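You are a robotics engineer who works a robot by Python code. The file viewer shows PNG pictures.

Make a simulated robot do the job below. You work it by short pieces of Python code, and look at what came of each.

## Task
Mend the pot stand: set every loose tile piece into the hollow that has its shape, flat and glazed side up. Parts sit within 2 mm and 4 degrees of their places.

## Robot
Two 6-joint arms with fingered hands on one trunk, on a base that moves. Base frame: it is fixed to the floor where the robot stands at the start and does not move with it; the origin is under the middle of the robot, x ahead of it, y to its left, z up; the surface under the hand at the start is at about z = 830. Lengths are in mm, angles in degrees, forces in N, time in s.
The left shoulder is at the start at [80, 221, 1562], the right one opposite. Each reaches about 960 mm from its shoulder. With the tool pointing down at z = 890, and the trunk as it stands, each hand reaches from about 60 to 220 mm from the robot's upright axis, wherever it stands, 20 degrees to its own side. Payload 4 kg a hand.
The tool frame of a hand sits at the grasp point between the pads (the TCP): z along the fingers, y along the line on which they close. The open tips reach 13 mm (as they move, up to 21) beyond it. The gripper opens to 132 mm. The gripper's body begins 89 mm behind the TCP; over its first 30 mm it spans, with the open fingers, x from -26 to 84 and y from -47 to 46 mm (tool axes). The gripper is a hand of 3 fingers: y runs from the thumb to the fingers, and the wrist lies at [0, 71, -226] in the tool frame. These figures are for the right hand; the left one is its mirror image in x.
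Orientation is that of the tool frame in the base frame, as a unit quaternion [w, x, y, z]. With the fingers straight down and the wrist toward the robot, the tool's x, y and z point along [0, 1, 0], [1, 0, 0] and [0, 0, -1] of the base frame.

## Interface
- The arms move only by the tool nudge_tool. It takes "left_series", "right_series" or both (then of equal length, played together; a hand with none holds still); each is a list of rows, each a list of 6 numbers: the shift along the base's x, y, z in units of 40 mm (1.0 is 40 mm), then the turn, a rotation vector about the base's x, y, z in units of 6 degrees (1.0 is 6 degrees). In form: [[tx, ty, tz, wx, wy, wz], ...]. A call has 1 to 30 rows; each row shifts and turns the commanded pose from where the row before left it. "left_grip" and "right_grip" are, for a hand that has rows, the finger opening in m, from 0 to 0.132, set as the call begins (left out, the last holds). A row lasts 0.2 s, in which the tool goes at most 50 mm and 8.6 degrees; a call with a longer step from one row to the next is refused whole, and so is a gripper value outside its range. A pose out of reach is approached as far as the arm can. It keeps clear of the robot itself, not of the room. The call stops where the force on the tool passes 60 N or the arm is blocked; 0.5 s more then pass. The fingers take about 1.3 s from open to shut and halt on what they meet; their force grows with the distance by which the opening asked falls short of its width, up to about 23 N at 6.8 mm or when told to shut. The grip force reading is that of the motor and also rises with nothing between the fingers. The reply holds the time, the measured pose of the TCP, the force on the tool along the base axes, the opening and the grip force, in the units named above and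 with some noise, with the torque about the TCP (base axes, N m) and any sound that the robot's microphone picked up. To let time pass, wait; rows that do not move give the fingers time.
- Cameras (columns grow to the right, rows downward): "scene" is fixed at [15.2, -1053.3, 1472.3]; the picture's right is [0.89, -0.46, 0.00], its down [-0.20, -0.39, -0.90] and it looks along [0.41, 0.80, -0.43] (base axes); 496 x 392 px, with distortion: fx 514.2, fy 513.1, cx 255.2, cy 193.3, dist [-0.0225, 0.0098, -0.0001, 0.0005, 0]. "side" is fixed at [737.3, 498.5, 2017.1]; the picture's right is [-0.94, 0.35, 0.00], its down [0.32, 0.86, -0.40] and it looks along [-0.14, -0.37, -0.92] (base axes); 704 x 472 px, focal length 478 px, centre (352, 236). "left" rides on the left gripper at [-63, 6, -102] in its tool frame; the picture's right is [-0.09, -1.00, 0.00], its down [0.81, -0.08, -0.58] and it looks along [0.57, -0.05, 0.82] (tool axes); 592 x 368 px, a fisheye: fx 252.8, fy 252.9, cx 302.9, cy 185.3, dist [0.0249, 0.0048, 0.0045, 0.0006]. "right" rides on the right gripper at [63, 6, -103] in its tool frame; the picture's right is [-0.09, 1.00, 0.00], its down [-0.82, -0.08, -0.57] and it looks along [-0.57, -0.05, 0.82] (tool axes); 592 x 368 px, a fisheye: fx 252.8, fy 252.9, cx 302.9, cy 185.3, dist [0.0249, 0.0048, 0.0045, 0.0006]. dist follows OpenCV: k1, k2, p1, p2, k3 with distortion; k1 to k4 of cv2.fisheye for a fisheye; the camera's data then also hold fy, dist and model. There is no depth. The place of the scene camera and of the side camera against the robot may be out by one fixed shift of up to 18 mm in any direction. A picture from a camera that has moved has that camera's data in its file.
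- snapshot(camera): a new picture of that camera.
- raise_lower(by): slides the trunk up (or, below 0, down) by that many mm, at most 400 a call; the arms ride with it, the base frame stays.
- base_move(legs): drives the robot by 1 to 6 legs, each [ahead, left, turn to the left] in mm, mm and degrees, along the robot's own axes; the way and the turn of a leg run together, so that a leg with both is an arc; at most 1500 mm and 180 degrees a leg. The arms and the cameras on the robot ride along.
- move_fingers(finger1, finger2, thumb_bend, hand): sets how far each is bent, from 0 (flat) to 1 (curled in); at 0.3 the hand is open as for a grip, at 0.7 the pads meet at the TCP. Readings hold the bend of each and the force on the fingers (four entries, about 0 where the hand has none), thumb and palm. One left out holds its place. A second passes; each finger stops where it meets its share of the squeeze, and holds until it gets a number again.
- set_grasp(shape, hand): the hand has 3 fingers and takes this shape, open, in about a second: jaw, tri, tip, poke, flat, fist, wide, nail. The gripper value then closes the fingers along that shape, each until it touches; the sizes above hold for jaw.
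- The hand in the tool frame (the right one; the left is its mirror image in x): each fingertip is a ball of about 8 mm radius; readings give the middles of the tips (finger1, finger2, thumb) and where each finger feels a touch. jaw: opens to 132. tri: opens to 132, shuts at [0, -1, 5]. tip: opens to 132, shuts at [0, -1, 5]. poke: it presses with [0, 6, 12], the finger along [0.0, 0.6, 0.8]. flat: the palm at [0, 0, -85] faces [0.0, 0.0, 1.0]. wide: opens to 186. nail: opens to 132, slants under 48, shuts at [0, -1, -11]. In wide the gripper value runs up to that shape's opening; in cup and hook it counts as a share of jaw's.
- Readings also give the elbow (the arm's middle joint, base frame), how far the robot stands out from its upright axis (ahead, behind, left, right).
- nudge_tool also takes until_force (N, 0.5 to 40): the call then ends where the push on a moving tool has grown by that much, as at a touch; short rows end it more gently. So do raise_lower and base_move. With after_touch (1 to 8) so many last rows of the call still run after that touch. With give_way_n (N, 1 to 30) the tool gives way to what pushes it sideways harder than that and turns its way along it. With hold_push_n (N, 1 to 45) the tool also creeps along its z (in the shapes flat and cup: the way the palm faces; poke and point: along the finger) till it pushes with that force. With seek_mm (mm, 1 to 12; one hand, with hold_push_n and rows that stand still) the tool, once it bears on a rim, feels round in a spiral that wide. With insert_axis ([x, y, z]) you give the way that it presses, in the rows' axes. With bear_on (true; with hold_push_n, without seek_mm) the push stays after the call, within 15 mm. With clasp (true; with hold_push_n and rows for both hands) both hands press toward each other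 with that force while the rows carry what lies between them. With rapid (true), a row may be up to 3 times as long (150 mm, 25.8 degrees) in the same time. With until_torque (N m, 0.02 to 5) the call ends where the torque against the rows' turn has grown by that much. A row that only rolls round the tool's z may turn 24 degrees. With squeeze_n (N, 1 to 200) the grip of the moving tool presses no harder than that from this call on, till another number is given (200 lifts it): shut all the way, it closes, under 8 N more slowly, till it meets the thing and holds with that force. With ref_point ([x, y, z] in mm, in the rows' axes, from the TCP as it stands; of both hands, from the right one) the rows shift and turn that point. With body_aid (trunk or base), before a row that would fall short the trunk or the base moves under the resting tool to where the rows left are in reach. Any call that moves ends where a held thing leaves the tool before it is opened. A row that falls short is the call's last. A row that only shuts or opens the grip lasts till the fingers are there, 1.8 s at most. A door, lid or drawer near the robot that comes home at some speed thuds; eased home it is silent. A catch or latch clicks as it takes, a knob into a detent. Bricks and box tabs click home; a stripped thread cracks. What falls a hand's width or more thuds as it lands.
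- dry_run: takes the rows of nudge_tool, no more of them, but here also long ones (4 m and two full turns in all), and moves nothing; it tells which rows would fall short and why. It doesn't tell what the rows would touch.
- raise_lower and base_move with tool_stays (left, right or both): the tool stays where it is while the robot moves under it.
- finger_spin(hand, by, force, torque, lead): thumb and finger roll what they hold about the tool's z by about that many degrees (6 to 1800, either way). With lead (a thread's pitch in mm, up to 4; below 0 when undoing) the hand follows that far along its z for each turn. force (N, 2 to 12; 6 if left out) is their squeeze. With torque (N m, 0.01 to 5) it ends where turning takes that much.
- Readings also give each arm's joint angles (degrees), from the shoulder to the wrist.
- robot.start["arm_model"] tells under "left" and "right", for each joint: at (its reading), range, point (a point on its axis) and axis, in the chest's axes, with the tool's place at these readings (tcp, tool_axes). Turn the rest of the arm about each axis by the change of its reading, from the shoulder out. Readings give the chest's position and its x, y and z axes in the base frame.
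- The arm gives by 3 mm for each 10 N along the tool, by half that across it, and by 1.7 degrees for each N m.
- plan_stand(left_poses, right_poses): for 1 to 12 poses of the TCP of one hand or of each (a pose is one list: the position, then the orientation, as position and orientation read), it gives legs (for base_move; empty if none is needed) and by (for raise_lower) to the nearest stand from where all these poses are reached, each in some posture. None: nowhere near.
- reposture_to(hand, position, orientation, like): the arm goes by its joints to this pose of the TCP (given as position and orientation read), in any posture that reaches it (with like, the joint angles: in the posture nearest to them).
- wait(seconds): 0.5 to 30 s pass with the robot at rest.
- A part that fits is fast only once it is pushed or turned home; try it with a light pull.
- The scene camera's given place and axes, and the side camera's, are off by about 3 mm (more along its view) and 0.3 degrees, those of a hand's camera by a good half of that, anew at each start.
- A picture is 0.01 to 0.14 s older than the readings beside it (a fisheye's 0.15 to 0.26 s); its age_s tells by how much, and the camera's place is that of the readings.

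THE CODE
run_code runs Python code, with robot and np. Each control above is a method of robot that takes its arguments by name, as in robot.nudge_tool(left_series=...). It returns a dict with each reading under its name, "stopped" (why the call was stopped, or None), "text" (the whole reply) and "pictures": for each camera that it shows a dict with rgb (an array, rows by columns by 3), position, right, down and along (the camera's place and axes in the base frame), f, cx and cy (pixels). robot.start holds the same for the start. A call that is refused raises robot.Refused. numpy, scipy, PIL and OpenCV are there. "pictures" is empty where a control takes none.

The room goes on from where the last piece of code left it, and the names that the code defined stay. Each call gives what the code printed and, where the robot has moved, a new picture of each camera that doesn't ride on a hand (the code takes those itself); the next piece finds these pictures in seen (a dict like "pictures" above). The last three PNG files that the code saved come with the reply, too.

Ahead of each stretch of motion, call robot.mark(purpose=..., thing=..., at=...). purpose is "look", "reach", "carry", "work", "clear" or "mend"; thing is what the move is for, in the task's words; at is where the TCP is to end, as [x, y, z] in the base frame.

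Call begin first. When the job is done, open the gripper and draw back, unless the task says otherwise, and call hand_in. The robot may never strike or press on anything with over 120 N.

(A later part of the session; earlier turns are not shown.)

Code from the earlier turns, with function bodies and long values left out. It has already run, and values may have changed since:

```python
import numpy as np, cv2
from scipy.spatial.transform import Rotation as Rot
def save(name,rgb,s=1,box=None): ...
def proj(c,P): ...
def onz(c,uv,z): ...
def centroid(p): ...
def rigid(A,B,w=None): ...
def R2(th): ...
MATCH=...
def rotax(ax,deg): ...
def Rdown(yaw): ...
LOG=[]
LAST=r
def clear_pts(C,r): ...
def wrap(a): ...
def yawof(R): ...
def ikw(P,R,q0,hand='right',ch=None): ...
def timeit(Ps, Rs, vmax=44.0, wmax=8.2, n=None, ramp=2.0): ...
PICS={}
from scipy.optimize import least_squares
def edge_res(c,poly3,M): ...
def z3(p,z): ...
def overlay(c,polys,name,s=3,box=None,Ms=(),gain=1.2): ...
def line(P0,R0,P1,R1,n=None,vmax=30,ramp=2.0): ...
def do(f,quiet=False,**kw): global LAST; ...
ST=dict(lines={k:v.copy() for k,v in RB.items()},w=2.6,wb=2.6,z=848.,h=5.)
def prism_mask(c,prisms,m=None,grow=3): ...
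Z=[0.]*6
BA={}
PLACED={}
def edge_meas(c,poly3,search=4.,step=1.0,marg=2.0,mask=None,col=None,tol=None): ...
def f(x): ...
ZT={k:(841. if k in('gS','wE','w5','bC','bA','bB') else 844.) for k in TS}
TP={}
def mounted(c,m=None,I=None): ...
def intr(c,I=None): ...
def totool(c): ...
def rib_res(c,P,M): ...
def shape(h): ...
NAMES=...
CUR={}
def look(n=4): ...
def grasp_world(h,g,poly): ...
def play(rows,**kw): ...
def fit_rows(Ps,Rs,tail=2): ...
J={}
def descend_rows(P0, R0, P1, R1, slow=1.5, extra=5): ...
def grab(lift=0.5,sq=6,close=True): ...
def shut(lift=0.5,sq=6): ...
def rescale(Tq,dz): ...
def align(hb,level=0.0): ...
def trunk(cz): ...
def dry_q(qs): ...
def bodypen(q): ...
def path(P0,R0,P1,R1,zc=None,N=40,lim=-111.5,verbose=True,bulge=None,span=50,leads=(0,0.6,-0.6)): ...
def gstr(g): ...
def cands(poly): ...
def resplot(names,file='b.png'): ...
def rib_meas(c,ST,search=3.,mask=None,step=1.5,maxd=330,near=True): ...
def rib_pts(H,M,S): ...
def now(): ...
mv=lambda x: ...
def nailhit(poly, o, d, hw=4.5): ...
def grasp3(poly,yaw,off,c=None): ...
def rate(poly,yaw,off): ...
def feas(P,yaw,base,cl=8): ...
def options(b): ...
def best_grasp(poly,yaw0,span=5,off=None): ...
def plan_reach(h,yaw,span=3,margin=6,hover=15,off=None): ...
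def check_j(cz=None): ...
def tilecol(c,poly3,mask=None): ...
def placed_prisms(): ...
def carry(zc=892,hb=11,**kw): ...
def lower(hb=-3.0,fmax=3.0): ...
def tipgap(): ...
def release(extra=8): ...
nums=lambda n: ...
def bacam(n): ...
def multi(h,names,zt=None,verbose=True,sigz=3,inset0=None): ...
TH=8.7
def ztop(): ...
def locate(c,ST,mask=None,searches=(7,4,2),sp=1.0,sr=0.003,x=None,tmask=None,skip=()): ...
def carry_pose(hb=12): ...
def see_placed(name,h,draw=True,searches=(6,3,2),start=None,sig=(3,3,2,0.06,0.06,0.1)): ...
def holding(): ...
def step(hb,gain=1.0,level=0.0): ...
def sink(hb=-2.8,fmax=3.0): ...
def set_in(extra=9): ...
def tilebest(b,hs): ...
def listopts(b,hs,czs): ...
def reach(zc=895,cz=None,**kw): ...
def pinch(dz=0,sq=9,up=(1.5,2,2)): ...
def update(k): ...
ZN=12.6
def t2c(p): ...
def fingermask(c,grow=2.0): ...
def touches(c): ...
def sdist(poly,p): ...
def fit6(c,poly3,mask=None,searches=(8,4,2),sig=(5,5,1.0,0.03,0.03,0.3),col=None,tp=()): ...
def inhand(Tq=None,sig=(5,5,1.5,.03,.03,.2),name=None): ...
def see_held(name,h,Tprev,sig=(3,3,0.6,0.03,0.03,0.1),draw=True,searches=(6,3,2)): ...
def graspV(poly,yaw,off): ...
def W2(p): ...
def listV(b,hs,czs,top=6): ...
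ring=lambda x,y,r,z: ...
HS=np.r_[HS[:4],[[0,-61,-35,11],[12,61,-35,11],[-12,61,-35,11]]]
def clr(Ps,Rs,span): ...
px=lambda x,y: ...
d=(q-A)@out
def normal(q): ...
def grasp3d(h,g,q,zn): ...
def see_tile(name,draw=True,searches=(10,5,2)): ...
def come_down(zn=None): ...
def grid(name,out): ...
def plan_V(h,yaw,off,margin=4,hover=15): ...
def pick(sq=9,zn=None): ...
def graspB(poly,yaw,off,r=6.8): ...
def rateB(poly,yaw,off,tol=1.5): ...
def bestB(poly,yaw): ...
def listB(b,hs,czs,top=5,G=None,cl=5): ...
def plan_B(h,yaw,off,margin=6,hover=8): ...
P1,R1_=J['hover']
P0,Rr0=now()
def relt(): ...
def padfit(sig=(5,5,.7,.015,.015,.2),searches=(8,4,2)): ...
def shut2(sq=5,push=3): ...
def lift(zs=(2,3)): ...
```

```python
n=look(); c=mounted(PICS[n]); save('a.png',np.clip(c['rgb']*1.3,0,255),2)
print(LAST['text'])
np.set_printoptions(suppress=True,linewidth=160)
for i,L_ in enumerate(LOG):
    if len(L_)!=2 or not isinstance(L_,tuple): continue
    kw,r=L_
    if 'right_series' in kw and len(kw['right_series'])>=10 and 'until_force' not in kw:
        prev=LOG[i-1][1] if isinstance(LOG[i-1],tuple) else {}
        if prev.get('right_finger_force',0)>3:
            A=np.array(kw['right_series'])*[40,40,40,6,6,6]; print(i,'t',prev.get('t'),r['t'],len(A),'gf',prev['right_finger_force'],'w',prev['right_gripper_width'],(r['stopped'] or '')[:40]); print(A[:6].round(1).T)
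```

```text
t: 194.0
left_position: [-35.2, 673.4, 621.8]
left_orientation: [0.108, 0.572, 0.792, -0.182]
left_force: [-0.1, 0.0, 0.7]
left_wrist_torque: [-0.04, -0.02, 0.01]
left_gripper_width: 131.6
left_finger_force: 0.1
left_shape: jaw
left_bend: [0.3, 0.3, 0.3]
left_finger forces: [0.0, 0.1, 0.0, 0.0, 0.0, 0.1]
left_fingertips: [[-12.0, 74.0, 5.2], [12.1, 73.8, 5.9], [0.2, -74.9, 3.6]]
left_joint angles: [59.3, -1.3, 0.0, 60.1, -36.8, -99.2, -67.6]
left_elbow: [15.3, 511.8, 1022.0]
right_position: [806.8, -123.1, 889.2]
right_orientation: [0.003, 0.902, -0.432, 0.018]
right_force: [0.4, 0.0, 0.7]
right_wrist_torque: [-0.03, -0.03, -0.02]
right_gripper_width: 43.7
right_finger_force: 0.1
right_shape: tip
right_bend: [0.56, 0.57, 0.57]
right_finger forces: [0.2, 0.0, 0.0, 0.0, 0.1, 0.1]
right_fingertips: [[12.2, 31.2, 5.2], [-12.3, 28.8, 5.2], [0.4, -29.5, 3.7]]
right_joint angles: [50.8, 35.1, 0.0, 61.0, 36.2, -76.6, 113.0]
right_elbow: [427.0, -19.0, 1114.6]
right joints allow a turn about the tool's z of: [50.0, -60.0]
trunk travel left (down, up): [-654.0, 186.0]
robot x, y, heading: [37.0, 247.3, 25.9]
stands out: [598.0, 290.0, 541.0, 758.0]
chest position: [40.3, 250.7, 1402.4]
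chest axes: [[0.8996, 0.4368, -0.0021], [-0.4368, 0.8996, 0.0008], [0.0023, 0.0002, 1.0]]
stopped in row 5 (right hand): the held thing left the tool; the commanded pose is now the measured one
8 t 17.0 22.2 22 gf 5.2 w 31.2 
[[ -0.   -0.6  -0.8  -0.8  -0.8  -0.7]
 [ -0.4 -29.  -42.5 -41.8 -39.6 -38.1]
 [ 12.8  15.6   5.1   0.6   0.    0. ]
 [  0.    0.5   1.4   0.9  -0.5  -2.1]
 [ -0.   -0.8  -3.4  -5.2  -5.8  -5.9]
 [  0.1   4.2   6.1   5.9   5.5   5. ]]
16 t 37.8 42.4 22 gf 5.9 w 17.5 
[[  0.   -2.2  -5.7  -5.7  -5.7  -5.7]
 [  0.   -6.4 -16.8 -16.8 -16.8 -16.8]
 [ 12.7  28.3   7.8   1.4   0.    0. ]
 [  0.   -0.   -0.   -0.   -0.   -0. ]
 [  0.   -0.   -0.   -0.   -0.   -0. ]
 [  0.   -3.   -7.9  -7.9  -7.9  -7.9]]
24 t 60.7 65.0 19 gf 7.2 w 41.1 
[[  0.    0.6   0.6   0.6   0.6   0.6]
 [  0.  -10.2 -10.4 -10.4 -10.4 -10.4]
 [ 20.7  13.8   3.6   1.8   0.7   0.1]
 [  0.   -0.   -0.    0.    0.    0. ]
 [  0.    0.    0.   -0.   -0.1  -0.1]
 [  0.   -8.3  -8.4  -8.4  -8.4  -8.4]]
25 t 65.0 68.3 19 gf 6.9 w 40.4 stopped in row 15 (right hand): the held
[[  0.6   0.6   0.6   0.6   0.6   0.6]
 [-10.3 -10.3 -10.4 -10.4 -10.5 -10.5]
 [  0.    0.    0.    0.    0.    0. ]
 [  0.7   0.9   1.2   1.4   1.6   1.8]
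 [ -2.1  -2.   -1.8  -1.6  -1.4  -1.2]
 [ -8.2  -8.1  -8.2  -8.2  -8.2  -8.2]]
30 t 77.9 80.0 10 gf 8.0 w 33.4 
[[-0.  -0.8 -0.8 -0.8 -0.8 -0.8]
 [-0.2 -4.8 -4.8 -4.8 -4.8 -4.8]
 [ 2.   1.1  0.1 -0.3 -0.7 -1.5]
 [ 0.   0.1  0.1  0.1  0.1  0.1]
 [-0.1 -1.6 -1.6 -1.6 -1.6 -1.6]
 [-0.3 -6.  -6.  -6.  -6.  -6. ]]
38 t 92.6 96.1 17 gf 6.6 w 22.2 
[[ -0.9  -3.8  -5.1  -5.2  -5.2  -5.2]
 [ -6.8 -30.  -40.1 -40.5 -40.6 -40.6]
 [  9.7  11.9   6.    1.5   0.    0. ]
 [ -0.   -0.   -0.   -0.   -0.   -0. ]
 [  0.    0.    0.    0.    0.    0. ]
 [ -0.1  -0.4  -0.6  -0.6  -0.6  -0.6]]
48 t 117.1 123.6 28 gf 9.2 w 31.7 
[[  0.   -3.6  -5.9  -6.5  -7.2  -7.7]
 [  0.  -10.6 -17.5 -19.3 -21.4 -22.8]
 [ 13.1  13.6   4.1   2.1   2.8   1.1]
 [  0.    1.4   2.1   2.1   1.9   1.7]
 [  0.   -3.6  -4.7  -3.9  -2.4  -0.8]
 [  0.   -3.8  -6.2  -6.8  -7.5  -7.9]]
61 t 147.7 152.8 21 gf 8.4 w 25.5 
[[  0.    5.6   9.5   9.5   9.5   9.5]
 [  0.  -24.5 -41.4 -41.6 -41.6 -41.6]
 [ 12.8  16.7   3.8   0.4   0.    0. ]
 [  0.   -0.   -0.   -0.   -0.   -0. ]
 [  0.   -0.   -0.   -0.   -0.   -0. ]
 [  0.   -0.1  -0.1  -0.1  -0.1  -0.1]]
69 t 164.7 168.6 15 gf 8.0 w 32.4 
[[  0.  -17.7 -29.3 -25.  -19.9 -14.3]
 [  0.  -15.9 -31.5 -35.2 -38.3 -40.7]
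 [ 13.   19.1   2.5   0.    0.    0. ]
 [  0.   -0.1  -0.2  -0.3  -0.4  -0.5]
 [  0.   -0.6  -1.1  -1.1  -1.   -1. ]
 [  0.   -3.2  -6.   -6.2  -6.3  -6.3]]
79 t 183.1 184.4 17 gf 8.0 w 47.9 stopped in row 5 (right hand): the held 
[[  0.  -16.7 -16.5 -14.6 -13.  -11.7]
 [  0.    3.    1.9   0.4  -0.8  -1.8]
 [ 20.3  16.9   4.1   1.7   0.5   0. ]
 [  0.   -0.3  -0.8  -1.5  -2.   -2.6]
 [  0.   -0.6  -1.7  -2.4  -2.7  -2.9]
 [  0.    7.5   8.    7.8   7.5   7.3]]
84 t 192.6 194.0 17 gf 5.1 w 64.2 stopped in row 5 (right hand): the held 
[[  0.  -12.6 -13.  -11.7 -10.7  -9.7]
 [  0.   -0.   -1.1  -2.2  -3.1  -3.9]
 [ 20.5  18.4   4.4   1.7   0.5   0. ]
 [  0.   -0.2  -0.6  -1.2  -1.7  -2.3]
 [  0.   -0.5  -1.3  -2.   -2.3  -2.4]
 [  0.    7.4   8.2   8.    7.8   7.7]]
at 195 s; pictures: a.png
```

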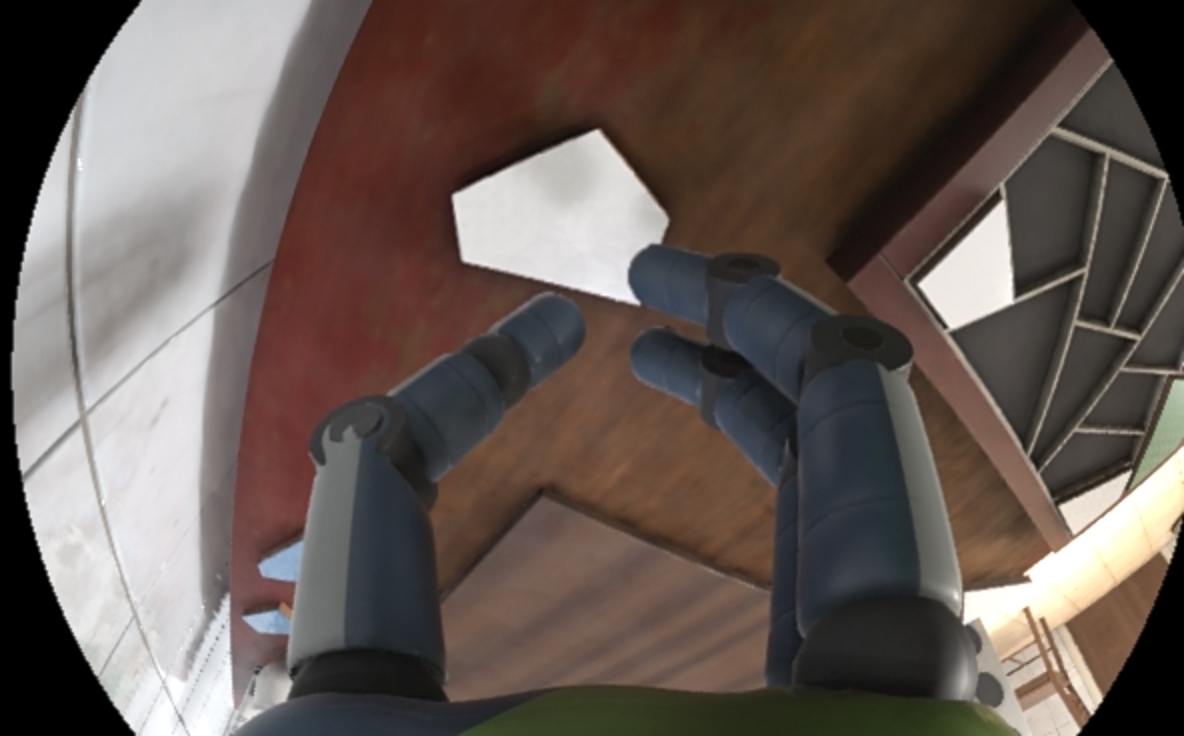

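```python
for i,L_ in enumerate(LOG):
    if isinstance(L_,tuple) and len(L_)==2 and i>=55:
        kw,r=L_; print(i,r['t'],'gf',r['right_finger_force'],'meanF',r.get('right_mean force'),'T',r['right_wrist_torque'],'bend',r['right_bend'],[k for k in r if 'sound' in k])
c=mounted(PICS[n]); uv=np.array([[641,305],[669,218],[598,128],[451,194],[461,262]])/2.
pts=np.array([onz(c,u,838.7)[:2] for u in uv]); pp=pts[[1,2,3,4,0]]; th,tr,e=rigid(shape(11),pp); TP['w5']=shape(11)@R2(th).T+tr; print(e)
q,mad=see_tile(n,searches=(6,3,2)); update('w5')
```

```text
55 135.7 gf 0.0 meanF [0.16, 0.09, 0.25] T [0.01, -0.01, 0.02] bend [0.47, 0.47, 0.47] []
56 137.5 gf 0.1 meanF [0.09, 0.11, 0.07] T [0.0, 0.01, -0.02] bend [0.47, 0.47, 0.47] []
57 140.3 gf 0.0 meanF [-0.3, -0.57, -0.34] T [-0.01, 0.01, -0.03] bend [0.63, 0.63, 0.64] []
58 144.0 gf 0.0 meanF [0.19, 0.05, 0.03] T [-0.04, -0.05, 0.0] bend [0.54, 0.54, 0.54] []
59 145.2 gf 0.1 meanF [0.45, 0.49, -0.31] T [0.0, -0.05, -0.02] bend [0.54, 0.54, 0.54] []
60 147.7 gf 8.4 meanF [0.02, 0.05, -0.54] T [-0.02, -0.02, 0.02] bend [0.63, 0.66, 0.61] []
61 152.8 gf 7.8 meanF [-0.02, -0.21, -0.48] T [0.0, 0.02, -0.01] bend [0.63, 0.66, 0.62] []
62 154.0 gf 8.3 meanF [-0.29, 0.17, -0.84] T [-0.02, -0.01, -0.01] bend [0.63, 0.66, 0.62] []
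63 154.9 gf 8.2 meanF [0.35, -0.08, -0.01] T [0.01, -0.03, -0.01] bend [0.63, 0.66, 0.62] []
64 156.3 gf 8.0 meanF [0.04, 0.31, -0.22] T [-0.01, 0.0, 0.02] bend [0.63, 0.66, 0.62] []
65 158.3 gf 0.2 meanF [0.25, 0.06, 0.28] T [0.0, -0.02, 0.03] bend [0.6, 0.6, 0.6] []
66 161.1 gf 0.0 meanF [0.23, -0.29, 0.19] T [0.02, 0.01, -0.03] bend [0.52, 0.52, 0.52] []
67 162.1 gf 0.1 meanF [0.27, -0.16, 0.04] T [-0.02, 0.01, 0.02] bend [0.52, 0.52, 0.52] []
68 164.7 gf 8.0 meanF [-0.36, -0.1, -0.34] T [-0.04, 0.0, -0.01] bend [0.61, 0.62, 0.6] []
69 168.6 gf 7.9 meanF [0.04, -0.15, -0.49] T [0.0, 0.02, 0.0] bend [0.6, 0.62, 0.6] []
70 169.9 gf 7.7 meanF [0.06, -0.08, -0.49] T [-0.02, -0.04, 0.01] bend [0.6, 0.62, 0.6] []
71 170.8 gf 8.0 meanF [0.21, 0.19, -0.34] T [0.02, -0.02, -0.01] bend [0.6, 0.62, 0.6] []
72 172.2 gf 7.9 meanF [-0.08, 0.55, -0.46] T [0.0, 0.01, 0.04] bend [0.6, 0.62, 0.6] []
73 174.2 gf 0.1 meanF [-0.52, 0.08, 0.28] T [0.06, -0.04, -0.02] bend [0.58, 0.58, 0.58] []
74 177.3 gf 0.2 meanF None T [-0.01, -0.06, 0.04] bend [0.48, 0.48, 0.48] []
75 178.8 gf 0.0 meanF None T [-0.01, -0.01, -0.02] bend [0.48, 0.48, 0.48] []
76 179.3 gf 0.0 meanF [-0.53, -0.28, -0.04] T [-0.02, 0.01, -0.04] bend [0.48, 0.48, 0.48] []
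77 180.6 gf 0.1 meanF [0.11, -0.32, -0.02] T [0.01, 0.02, 0.0] bend [0.48, 0.48, 0.48] []
78 183.1 gf 8.0 meanF [-0.18, 0.06, -0.32] T [0.02, 0.0, -0.01] bend [0.57, 0.55, 0.55] []
79 184.4 gf 0.0 meanF None T [-0.02, 0.04, 0.0] bend [0.63, 0.61, 0.61] []
80 186.7 gf 0.0 meanF [0.42, -0.07, -0.36] T [0.02, 0.0, 0.01] bend [0.46, 0.46, 0.46] []
81 189.4 gf 0.0 meanF None T [0.01, 0.05, -0.01] bend [0.46, 0.46, 0.46] []
82 191.5 gf 5.0 meanF [0.24, -0.19, 2.88] T [-0.04, 0.16, 0.03] bend [0.5, 0.51, 0.5] []
83 192.6 gf 5.1 meanF [0.17, -0.14, -0.44] T [0.01, 0.02, -0.01] bend [0.5, 0.51, 0.5] []
84 194.0 gf 0.1 meanF None T [-0.03, -0.03, -0.02] bend [0.56, 0.57, 0.57] []
0.28729994655751206
tile w5 d [ 0.2  0.1 -0.5] rot [ 0.  -0.1 -0.2] [31 45 18 56  7] mad 0.16
w5 [ 824.2 -125. ] -130.3
at 195 s; pictures: a.png
```

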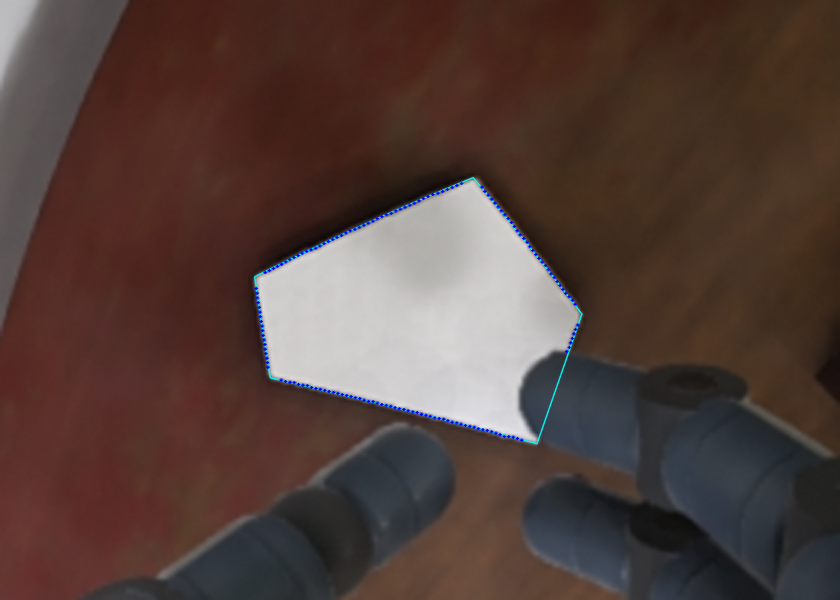

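```python
plan_B(11,74,-5.5,hover=6)
P1,R1_=J['hover']; robot.mark(purpose='mend',thing=NAMES['w5'],at=(P1-[0,0,12]).round().tolist())
P0,Rr0=now(); play(np.r_[line(P0,Rr0,P1,R1_,n=5,ramp=1.5),[Z,Z]],right_grip=round(J['open']/1000,4))
q,mad=see_tile(look())
grab(close=False)
shut2(sq=7); x=lift((2,3,4))
```

```text
w5 yaw 74.0 off -5.5 w 68.3 ang 12 worst 12 ds 2.6 com 1.7 nang [ 6.  6. 11.] edges [4, 4, 2] cost 0
t 196.9 stop None p [822.9, -120.2, 856.5] q [0.002, 0.84, -0.543, 0.0] F [1.2, 0.3, 0.0] w 80.6 gf 0.0
  tips [[11.1, 47.5, 5.1], [-12.1, 47.6, 5.4], [-0.7, -48.3, 3.4]] ff [0.1, 0.1, 0.0, 0.1, 0.1, 0.1] touch None chest 1402.4
tile w5 d [ 1.2  0.  -0.1] rot [ 0.1 -0.1 -0.4] [31 45 18 57 26] mad 0.21
t 199.1 stop stopped in row 8 (right hand): the force on the tool changed p [825.2, -119.8, 845.1] q [0.002, 0.837, -0.547, 0.003] F [-0.1, 0.8, 0.8] w 80.7 gf 0.0
  tips [[11.1, 47.5, 5.1], [-12.1, 47.6, 5.4], [-0.7, -48.3, 3.4]] ff [0.1, 0.8, 0.0, 0.1, 0.0, 0.0] touch [None, [-14.3, 51.1, 13.9], None] chest 1402.3
expected touch z 845.9
at touch d [-0.   1.6 -0.3] [ 0.4  0.1 -0.2] z 6.98 mad 0.12
t 201.7 stop None p [825.1, -120.4, 844.8] q [0.002, 0.838, -0.546, 0.003] F [0.1, 0.5, 3.4] w 62.9 gf 6.8
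  tips [[12.6, 40.3, 5.6], [-11.1, 38.6, 5.4], [-1.3, -40.3, 3.4]] ff [4.2, 4.5, 0.0, 0.0, 6.9, 0.0] touch [[11.7, 35.8, 7.1], [-12.6, 35.9, 8.0], [1.9, -33.5, 5.4]] chest 1400.8
   rel [[-0.9, -4.5, 1.5], [-1.5, -2.7, 2.6], [3.2, 6.8, 2.0]] ff [4.2 4.5 6.9]
held d [-0.3 -0.2 -0.1] [ 0.1 -0.3  0.4] z 6.88 [27 45  7 57  5] mad 0.15
t 202.8 stop None p [823.4, -121.6, 850.2] q [0.001, 0.837, -0.547, 0.004] F [-0.6, -0.2, -1.1] w 62.9 gf 6.8
  tips [[12.6, 40.3, 5.6], [-11.1, 38.6, 5.4], [-1.3, -40.3, 3.4]] ff [3.6, 3.1, 0.0, 0.1, 6.4, 0.0] touch [[11.8, 34.9, 6.0], [-10.7, 33.2, 5.5], [1.3, -34.4, 4.4]] chest 1400.8
   rel [[-0.8, -5.4, 0.4], [0.4, -5.4, 0.1], [2.6, 5.9, 1.0]] ff [3.6 3.1 6.4]
held d [0.1 0.1 0.3] [ 0.3 -1.5  0.1] z 7.22 [27 45  7 57  5] mad 0.19
at 203 s; pictures: scene, side, a.png, c.png
```

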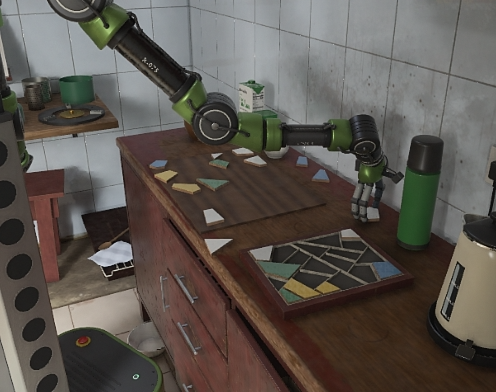

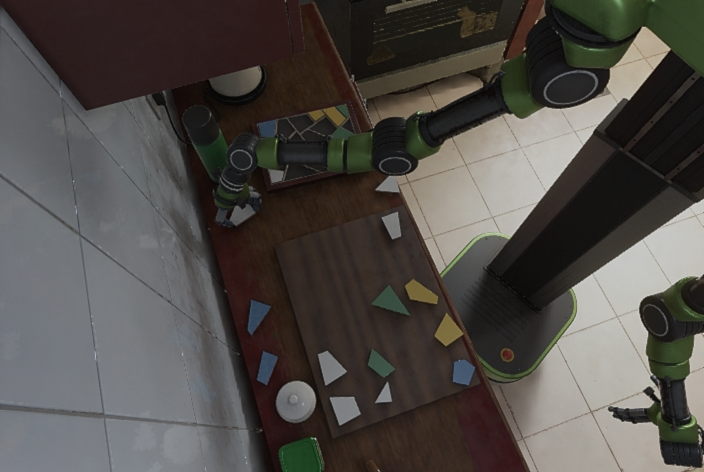

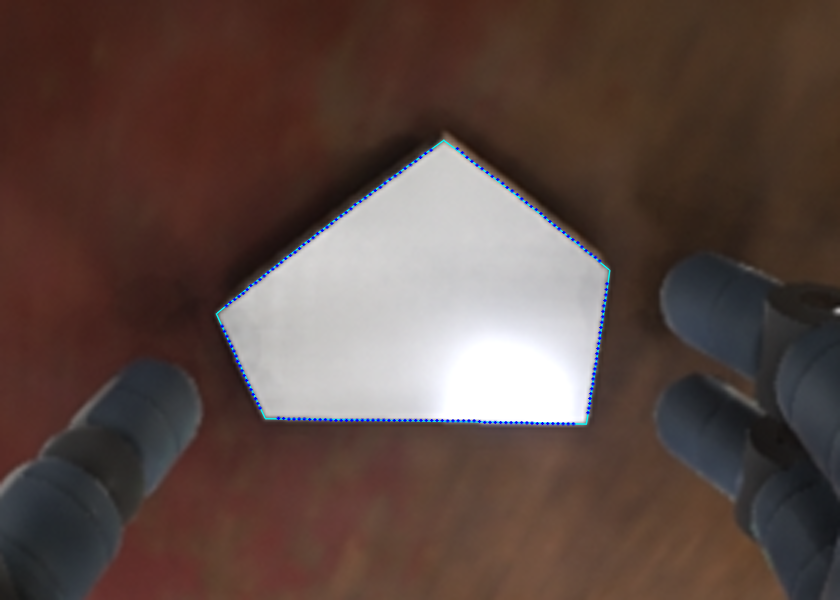

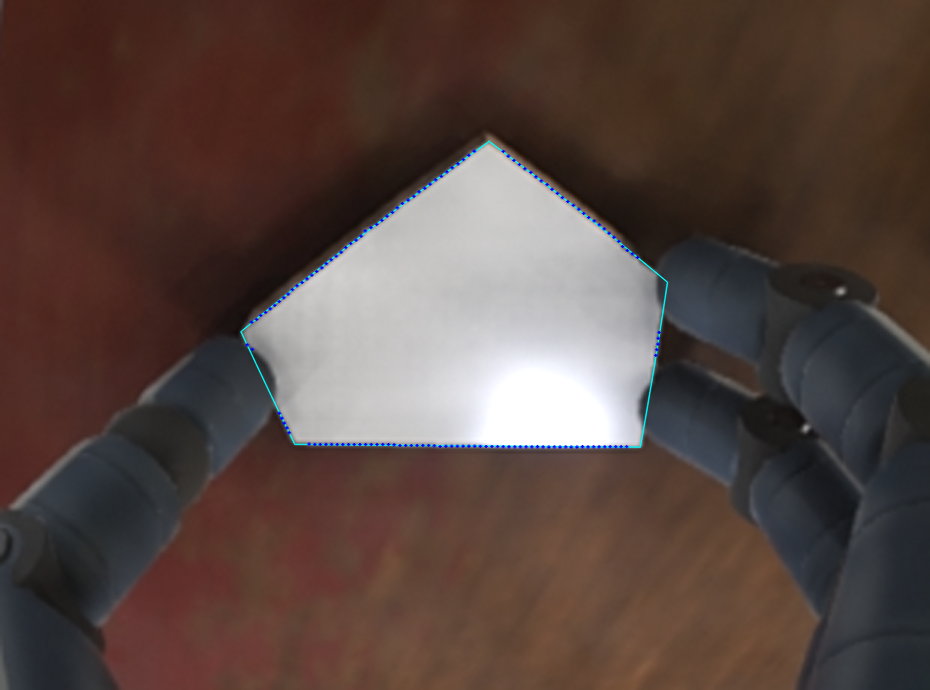

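```python
do(robot.wait,quiet=True,seconds=1.0); relt(); x=padfit(sig=(2,2,2,.03,.03,.05),searches=(4,2))
if abs(x[2])<0.3 and np.abs(np.degrees(x[3:])).max()<0.8: x=lift((3,4,4,2))
```

```text
rel [[-1.5, -5.8, 0.1], [0.3, -5.3, -0.5], [2.3, 6.4, 2.1]] ff [3.6 3.  6.5]
held d [-0.1  0.   0.2] [ 0.  -0.4 -0. ] z 7.39 [27 45  8 57  5] mad 0.18
t 205.1 stop None p [824.4, -119.4, 864.5] q [0.001, 0.837, -0.547, 0.004] F [0.3, -0.6, -0.8] w 62.9 gf 6.9
  tips [[12.6, 40.3, 5.6], [-11.1, 38.6, 5.4], [-1.3, -40.3, 3.4]] ff [3.7, 3.0, 0.0, 0.0, 6.6, 0.0] touch [[11.9, 34.6, 6.3], [-11.4, 33.1, 5.5], [1.3, -33.6, 5.1]] chest 1400.8
   rel [[-0.7, -5.7, 0.7], [-0.3, -5.5, 0.1], [2.6, 6.7, 1.7]] ff [3.7 3.  6.6]
held d [-0.   0.   0.1] [ 0.2 -0.3  0.1] z 7.52 [27 45  7 57  5] mad 0.18
at 205 s; pictures: scene, side, c.png
```

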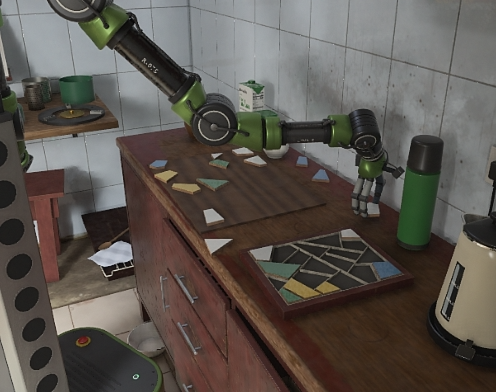

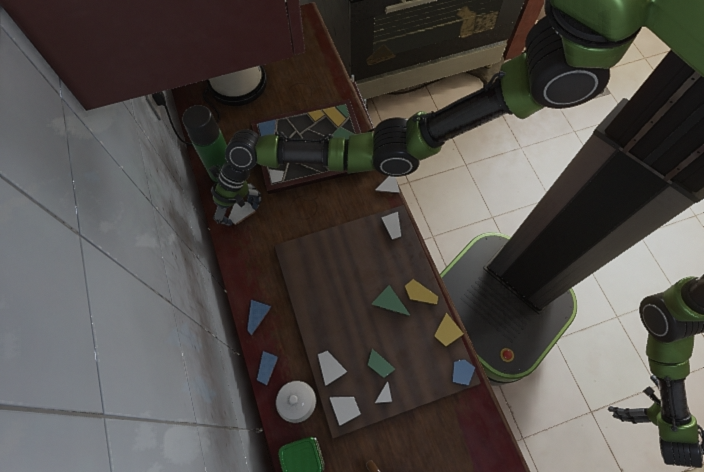

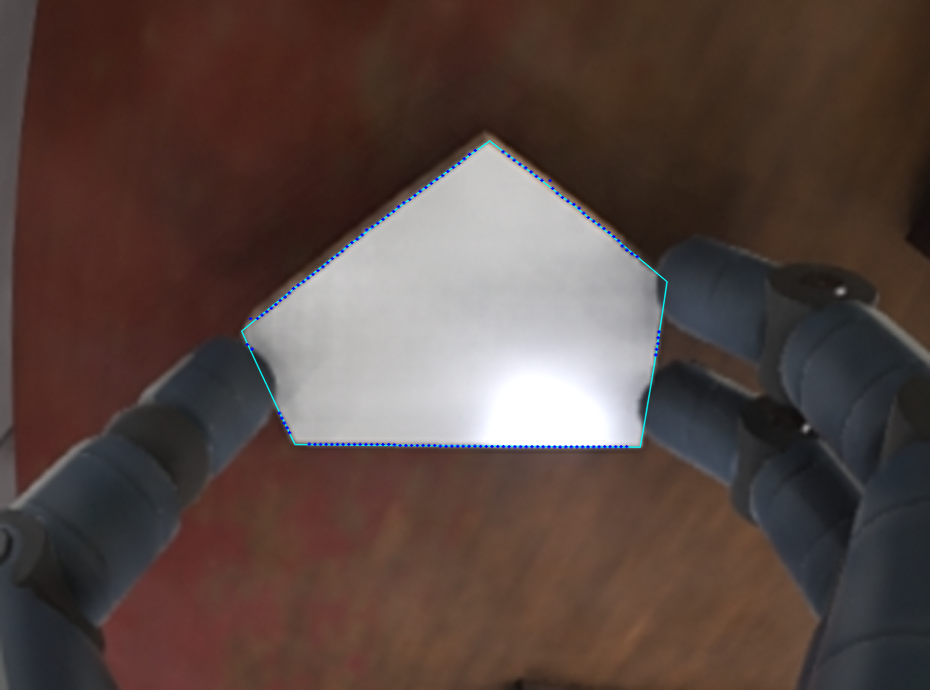

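```python
def seg(Ps,Rs,i0,i1,vmax=28,wmax=7.0,ramp=3.5,tail=0):
    rows=timeit(Ps[i0:i1+1],Rs[i0:i1+1],vmax=vmax,wmax=wmax,ramp=ramp); return np.r_[rows,np.zeros((tail,6))]
def slip():
    c=totool(PICS[look()]); Tq,x,M,res=fit6(c,J['Tq'],fingermask(c,1),searches=(4,2),sig=(2,2,0.3,.008,.008,.05))
    d=np.abs(proj(c,Tq)-proj(c,J['Tq'])).max(); print('slip px %.2f'%d,x[:3].round(2),np.degrees(x[3:]).round(2)); J['Tq']=Tq; return d
P1,R1_=carry_pose(9); robot.mark(purpose='carry',thing=NAMES[J['k']],at=(P1-[0,0,11]).round().tolist())
P0,Rr0=now(); sp=max(J['g']['w']/2+10,np.abs(J['Tq'][:,:2]).max())+12
Ps,Rs=path(P0,Rr0,P1,R1_,zc=890,span=sp,v0=(-70,80),bulge=0,leads=(0,))
r1=seg(Ps,Rs,0,9,vmax=14,wmax=5,ramp=3,tail=2); print((r1*[40,40,40,6,6,6]).round(1).T)
play(r1); relt(); slip()
```

```text
path yaw -156->74 lead 0.0 bulge 0 tilt 34 err 0.000 clear 24 body 0 Jmin [  49.   21.    0.   54.  -41. -114. -112.] Jmax [ 65.  37.   0.  88.  41. -64. 126.]
[[-0.8 -4.2 -6.9 -7.4 -7.  -6.5 -6.2 -5.9 -4.8 -3.  -1.2  0.   0. ]
 [ 0.   0.  -0.2 -0.5 -0.9 -1.2 -1.5 -1.8 -1.9 -1.2 -0.5  0.   0. ]
 [ 2.8  5.   4.6  2.8  2.2  1.8  1.4  1.1  1.1  0.7  0.3  0.   0. ]
 [-0.  -0.  -0.1 -0.3 -0.5 -0.7 -0.9 -1.  -1.1 -0.7 -0.3  0.   0. ]
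 [-0.  -0.1 -0.4 -0.7 -1.  -1.2 -1.3 -1.4 -1.3 -0.8 -0.3  0.   0. ]
 [ 0.5  2.5  4.2  4.7  4.7  4.6  4.5  4.5  3.9  2.4  0.9  0.   0. ]]
t 207.8 stop None p [770.5, -129.6, 889.1] q [0.01, 0.964, -0.251, 0.086] F [0.7, -0.1, -2.0] w 62.7 gf 6.9
  tips [[12.6, 40.3, 5.6], [-11.1, 38.6, 5.4], [-1.3, -40.3, 3.4]] ff [3.7, 3.0, 0.1, 0.1, 6.5, 0.1] touch [[12.0, 35.1, 5.9], [-10.9, 33.6, 4.7], [0.8, -34.0, 6.3]] chest 1400.8
   rel [[-0.6, -5.2, 0.3], [0.2, -5.0, -0.7], [2.1, 6.3, 2.9]] ff [3.7 3.  6.5]
slip px 0.34 [-0.1  -0.1   0.09] [-0.25  0.06 -0.13]
at 208 s; pictures: scene, side
```

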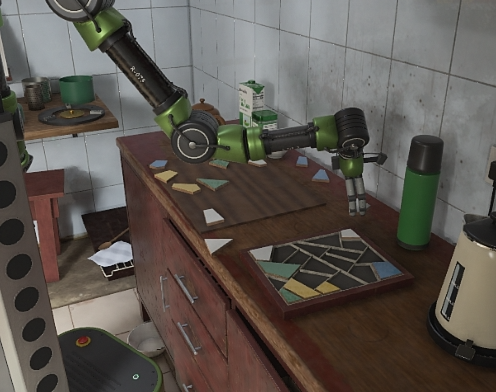

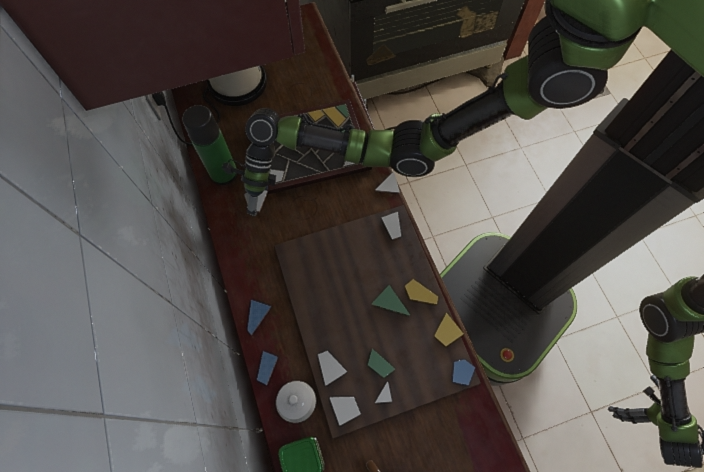

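```python
play(seg(Ps,Rs,9,20,vmax=20,wmax=5.5,ramp=3,tail=1)); relt(); d=slip()
if d<1.2:
    play(seg(Ps,Rs,20,40,vmax=20,wmax=5.5,ramp=3,tail=2)); relt(); slip()
    J['s']=see_held(CUR['pic'],J['h'],J['Tq'],sig=(3,3,0.6,0.02,0.02,0.1)); J['Tq']=J['s']['Tq']
```

```text
t 211.5 stop stopped in row 17 (right hand): the held thing left the tool p [714.2, -187.9, 911.7] q [0.206, 0.909, 0.302, 0.201] F [-0.6, 0.1, -0.5] w 36.3 gf 0.0
  tips [[12.1, 28.6, 5.7], [-11.3, 27.6, 5.6], [0.7, -25.9, 4.0]] ff [0.1, 0.0, 0.0, 0.0, 0.0, 0.1] touch None chest 1400.8
  TEXT ['stopped in row 17 (right hand): the held thing left the tool; the commanded pose is now the measured one']
Traceback (most recent call last):
  File "code128", line 1, in <module>
    play(seg(Ps,Rs,9,20,vmax=20,wmax=5.5,ramp=3,tail=1)); relt(); d=slip()
    ~~~~^^^^^^^^^^^^^^^^^^^^^^^^^^^^^^^^^^^^^^^^^^^^^^^^
  File "code42", line 58, in play
    if r['stopped']: raise RuntimeError('stopped')
                     ^^^^^^^^^^^^^^^^^^^^^^^^^^^^^
RuntimeError: stopped
at 212 s; pictures: scene, side
```

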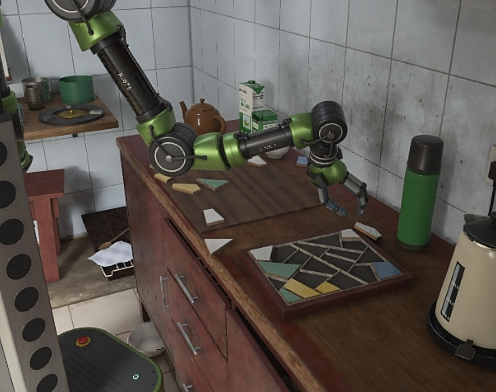

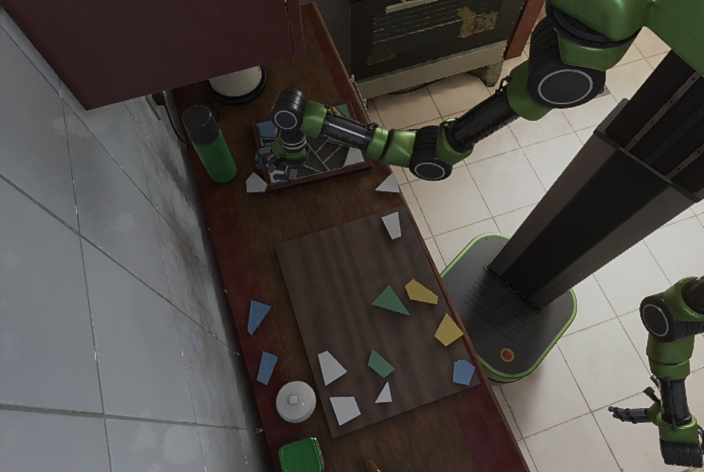

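```python
TqHeld=J['Tq'].copy()
n=look(); c=mounted(PICS[n]); save('a.png',np.clip(c['rgb']*1.3,0,255),2); print(n,LAST['right_joint angles'])
cn=dict(robot.snapshot(camera='scene')['pictures']['scene']); cn['rgb']=np.mean([robot.snapshot(camera='scene')['pictures']['scene']['rgb'].astype(float) for i in range(4)],0)
overlay(cn,[],'b.png',8,(300,180,430,290),gain=1.3)
def creep(names,Tq):
    c0=totool(PICS[names[0]]); Tq,x,M,res=fit6(c0,Tq,fingermask(c0,1),searches=(8,4,2),sig=(4,4,1,.02,.02,.1))
    for nm in names:
        c=totool(PICS[nm]); M=edge_meas(c,Tq,3,mask=fingermask(c,1)); r=edge_res(c,Tq,M); out=[]
        for i in range(len(Tq)):
            m=M[:,0]==i
            if m.sum()>10: p=np.polyfit(M[m,1],r[m],1); out.append('%5.2f %5.2f'%(p[1],p[0]+p[1]))
            else: out.append('     -     ')
        print(nm,PICS[nm]['read']['t'],' | '.join(out))
print([(k,PICS[k]['read']['t'],PICS[k]['read']['right_finger_force']) for k in PICS if k.startswith('p') and nums(k)>=74])
creep(['p%d'%i for i in range(82,87)],TqHeld)
```

```text
p87 [58.1, 20.9, 0.0, 87.3, 17.2, -112.1, 22.0]
[('p74', 184.4, 0.0), ('p75', 186.7, 0.0), ('p76', 189.4, 0.0), ('p77', 191.5, 5.0), ('p78', 192.6, 5.1), ('p79', 194.0, 0.1), ('p80', 196.9, 0.0), ('p81', 199.1, 0.0), ('p82', 201.7, 6.8), ('p83', 202.8, 6.8), ('p84', 203.8, 6.9), ('p85', 205.1, 6.9), ('p86', 207.8, 6.9), ('p87', 211.5, 0.0)]
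p82 201.7 -0.17  0.17 | -0.04  0.14 |      -      |  0.27 -0.04 |      -     
p83 202.8 -0.48 -0.67 | -0.53 -0.24 |      -      |  0.20 -0.24 |      -     
p84 203.8 -0.52 -0.67 | -0.54 -0.24 |      -      |  0.21 -0.24 |      -     
p85 205.1 -0.32 -1.11 | -0.46 -0.34 |      -      |  0.23 -0.24 |      -     
p86 207.8 -0.08 -0.47 | -2.11  0.38 |      -      |  0.29 -0.29 |      -
at 213 s; pictures: a.png, b.png
```

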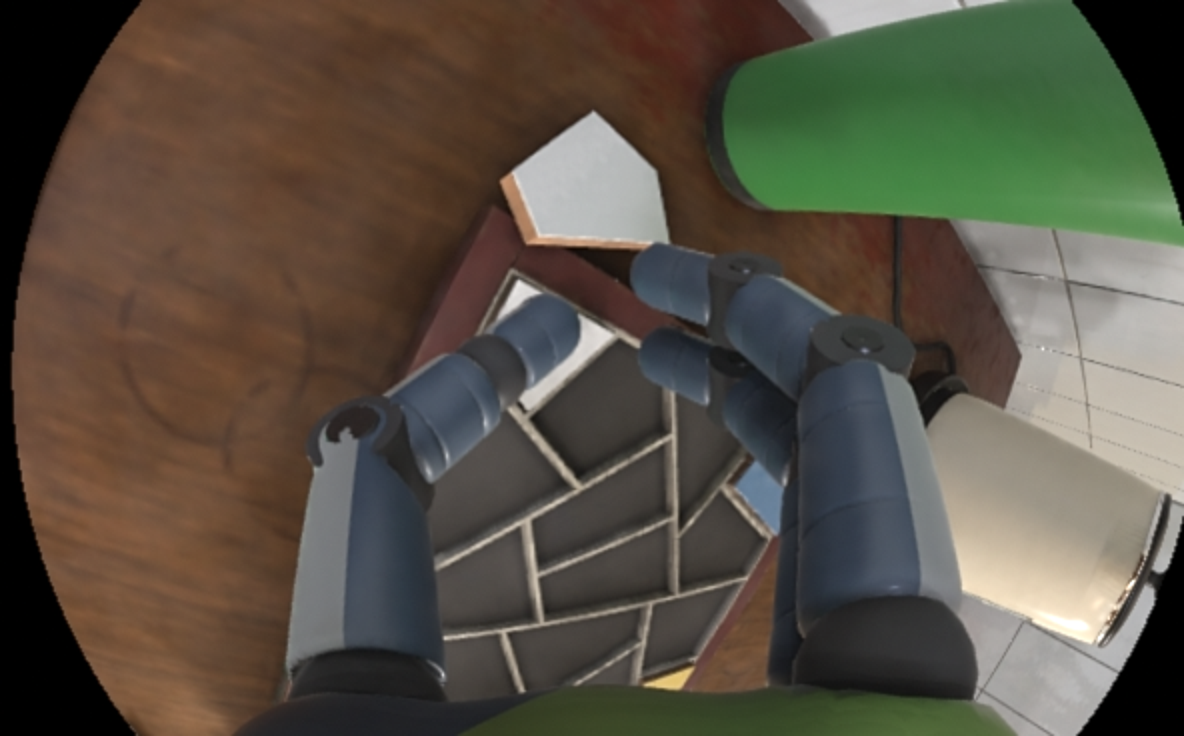

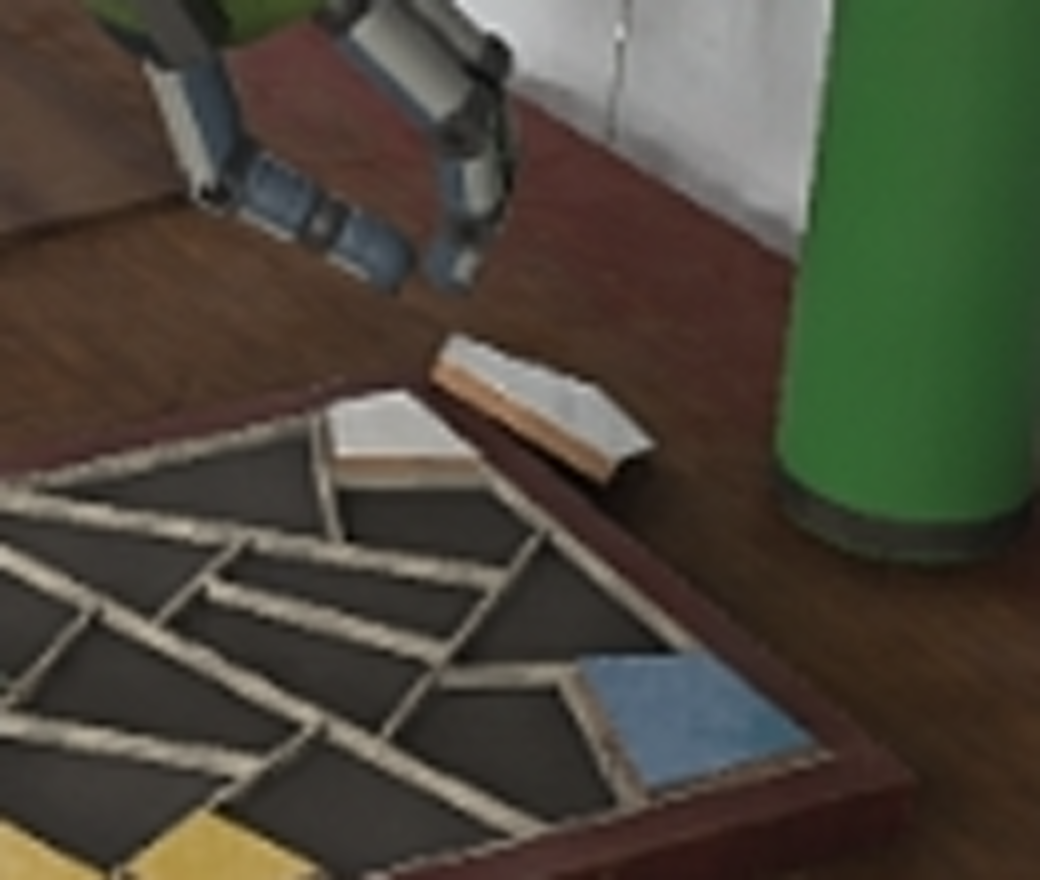

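```python
cm=mounted(PICS[n]); tmask=fingermask(PICS[n],3)
uv=np.array([[657,168],[594,111],[513,172],[537,235],[669,243]])/2.   # guess of the corners
sh=shape(11); print(sh.round(1), np.linalg.norm(np.roll(sh,-1,0)-sh,axis=1).round(1))
def pnp(c,sh,uv,init):
    cen=centroid(sh); best=None
    for yaw in range(0,360,60):
        f=lambda x:(proj(c,z3(sh-cen,0)@Rot.from_rotvec(x[3:]).as_matrix().T+x[:3])-uv).ravel()
        s=least_squares(f,np.r_[init,0,0,np.radians(wrap(yaw))],x_scale=[1,1,1,.02,.02,.02])
        if best is None or s.cost<best.cost: best=s
    x=best.x; return z3(sh-cen,0)@Rot.from_rotvec(x[3:]).as_matrix().T+x[:3],best.cost
mask=prism_mask(cm,placed_prisms(),tmask,grow=2)
d,xc,Mr,rr=locate(cm,ST,mask,searches=(6,3,2),tmask=tmask); print(xc[:3].round(1),len(Mr),1.48*np.median(abs(rr))); BA[n]=dict(mask=mask,x=xc,sp=0.9,sr=0.002,w=0.8)
q,cost=pnp(d,sh,uv,[760,-200,848]); print(q.round(1),cost)
q,x,M,res=fit6(d,q,fingermask(PICS[n],1),searches=(4,2),sig=(5,5,5,.1,.1,.1)); print(q.round(1),np.degrees(normal(q)).round(1),np.degrees(np.arccos(normal(q)[2])),1.48*np.median(abs(res)),np.bincount(M[:,0].astype(int)))
print('bottom',(q-TH*normal(q)).round(1))
overlay(d,[(q,(0,255,255)),(q-TH*normal(q),(255,0,0))]+[(z3(PLACED[5],ztop()),(0,255,0))],'a.png',5,(210,30,400,200),Ms=[M])
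QW5=q.copy()
```

```text
[[ 637.4 -309.8]
 [ 606.3 -329.2]
 [ 620.1 -378. ]
 [ 643.6 -379.9]
 [ 667.2 -322. ]] [36.7 50.8 23.5 62.6 32.1]
[-0.5  0.1 -1.4] 762 0.17361969478667047
[[ 786.6 -225.9  833.5]
 [ 793.4 -189.9  832.7]
 [ 751.  -167.2  849.1]
 [ 734.6 -183.2  854.2]
 [ 759.1 -239.6  842.8]] 0.6003930392409799
[[ 784.8 -223.9  836.4]
 [ 791.8 -188.   836. ]
 [ 750.1 -165.3  854.1]
 [ 733.7 -181.3  859.5]
 [ 757.5 -237.7  846.3]] [21.  -3.6 53.2] 21.855043736106865 0.1688586825995107 [31 45 18 57 26]
bottom [[ 781.6 -223.4  828.3]
 [ 788.6 -187.4  828. ]
 [ 746.9 -164.8  846. ]
 [ 730.5 -180.8  851.4]
 [ 754.3 -237.2  838.2]]
at 213 s; pictures: a.png
```

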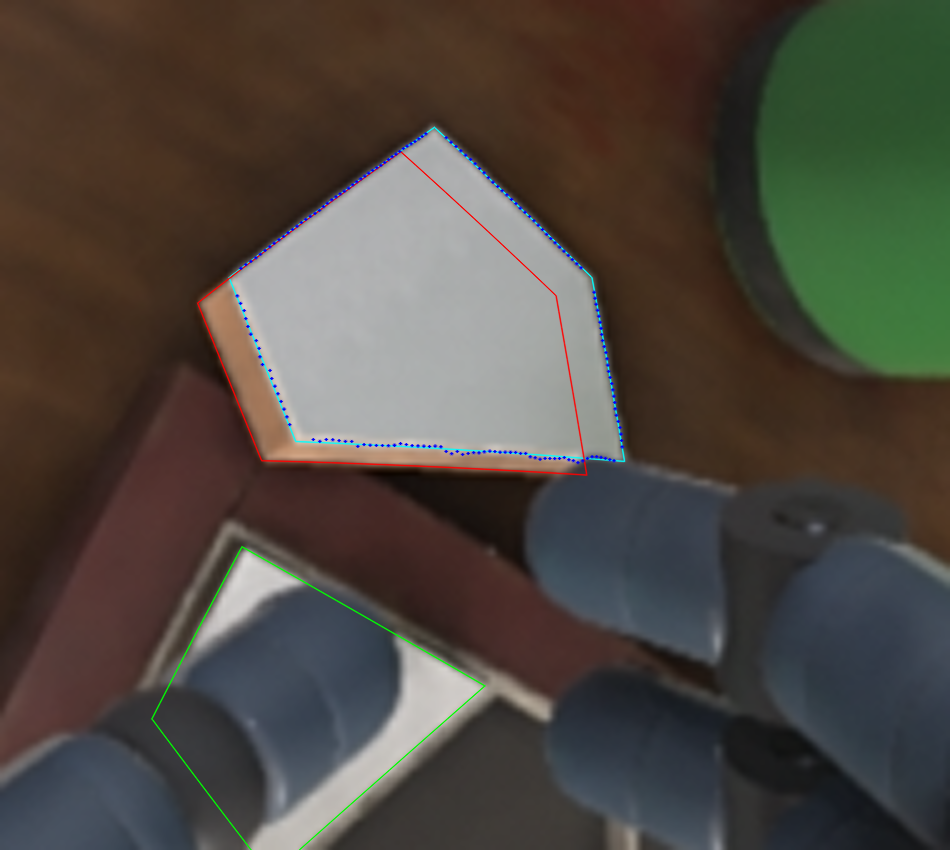

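```python
z5=lambda x,y:np.array([210+(x+.5)/5-.5,30+(y+.5)/5-.5])
for p_ in ((185,367),(492,552),(660,655),(40,700)): print(onz(d,z5(*p_),ST['z']).round(1))
ang=np.linspace(0,2*np.pi,30,endpoint=False); rg=lambda x,y,r,z:np.c_[x+r*np.cos(ang),y+r*np.sin(ang),z+0*ang]
overlay(d,[rg(839,-268,40,830),rg(839,-268,40,900),rg(839,-268,40,970)],'a.png',2)
J.clear(); J.update(h=11,k='w5',open=118,cl=8)
Rk=rotax([0,1,0],-7)@Rdown(-90); tipc=np.array([0,67.,5.])
start=np.array([760.,-253.,844.5]); Pk=start-Rk@tipc; print(Pk.round(1),(Pk+Rk@np.array([12,67,5.])).round(1),(Pk+Rk@np.array([-12,67,5.])).round(1),(Pk+Rk@np.array([0,-68,4.])).round(1))
q0=np.array(LAST['right_joint angles'])
for dP in ([0,0,30],[0,0,0],[8,30,0],[20,80,-3]):
    print(ikw(Pk+dP,Rk,np.array([55,35,0,60,35,-90,60.])),[round(float(clear_pts(Pk+dP+Rk@x[:3],x[3]))) for x in HS])
P0,Rr0=now(); print(P0,yawof(Rr0))
```

```text
[ 737.5 -166.   850.4]
[ 733.6 -219.7  850.4]
[ 731.5 -256.6  850.4]
[ 689.7 -165.7  850.4]
[ 759.4 -186.   849.5] [ 771.9 -253.   846. ] [ 748.1 -253.   843. ] [ 759.9 -118.   845.5]
(array([  58.78054313,   43.73895846,    0.        ,   43.87996654,   37.31295045, -103.77660231,   58.45649491]), np.float64(2.7443747395391264e-05)) [40, 33, 19, 14, 115, 25, 48]
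(array([ 58.7872041 ,  45.84827868,   0.        ,  34.83033915,  36.50019909, -98.22845167,  54.20679273]), np.float64(8.83739017878365e-07)) [40, 33, 19, 13, 115, 25, 48]
(array([ 56.04737934,  42.82334274,   0.        ,  40.46701062,  37.43750992, -98.6830112 ,  57.98630624]), np.float64(4.6370909527262334e-05)) [57, 44, 46, 12, 138, 31, 51]
(array([ 51.37892865,  39.36572861,   0.        ,  46.21588273,  38.61755432, -97.62405883,  63.1091105 ]), np.float64(1.5242511544912684e-05)) [94, 77, 64, 31, 133, 63, 76]
[ 711.37992524 -189.25914839  910.91967157] -53.224915237141985
at 213 s; pictures: a.png
```

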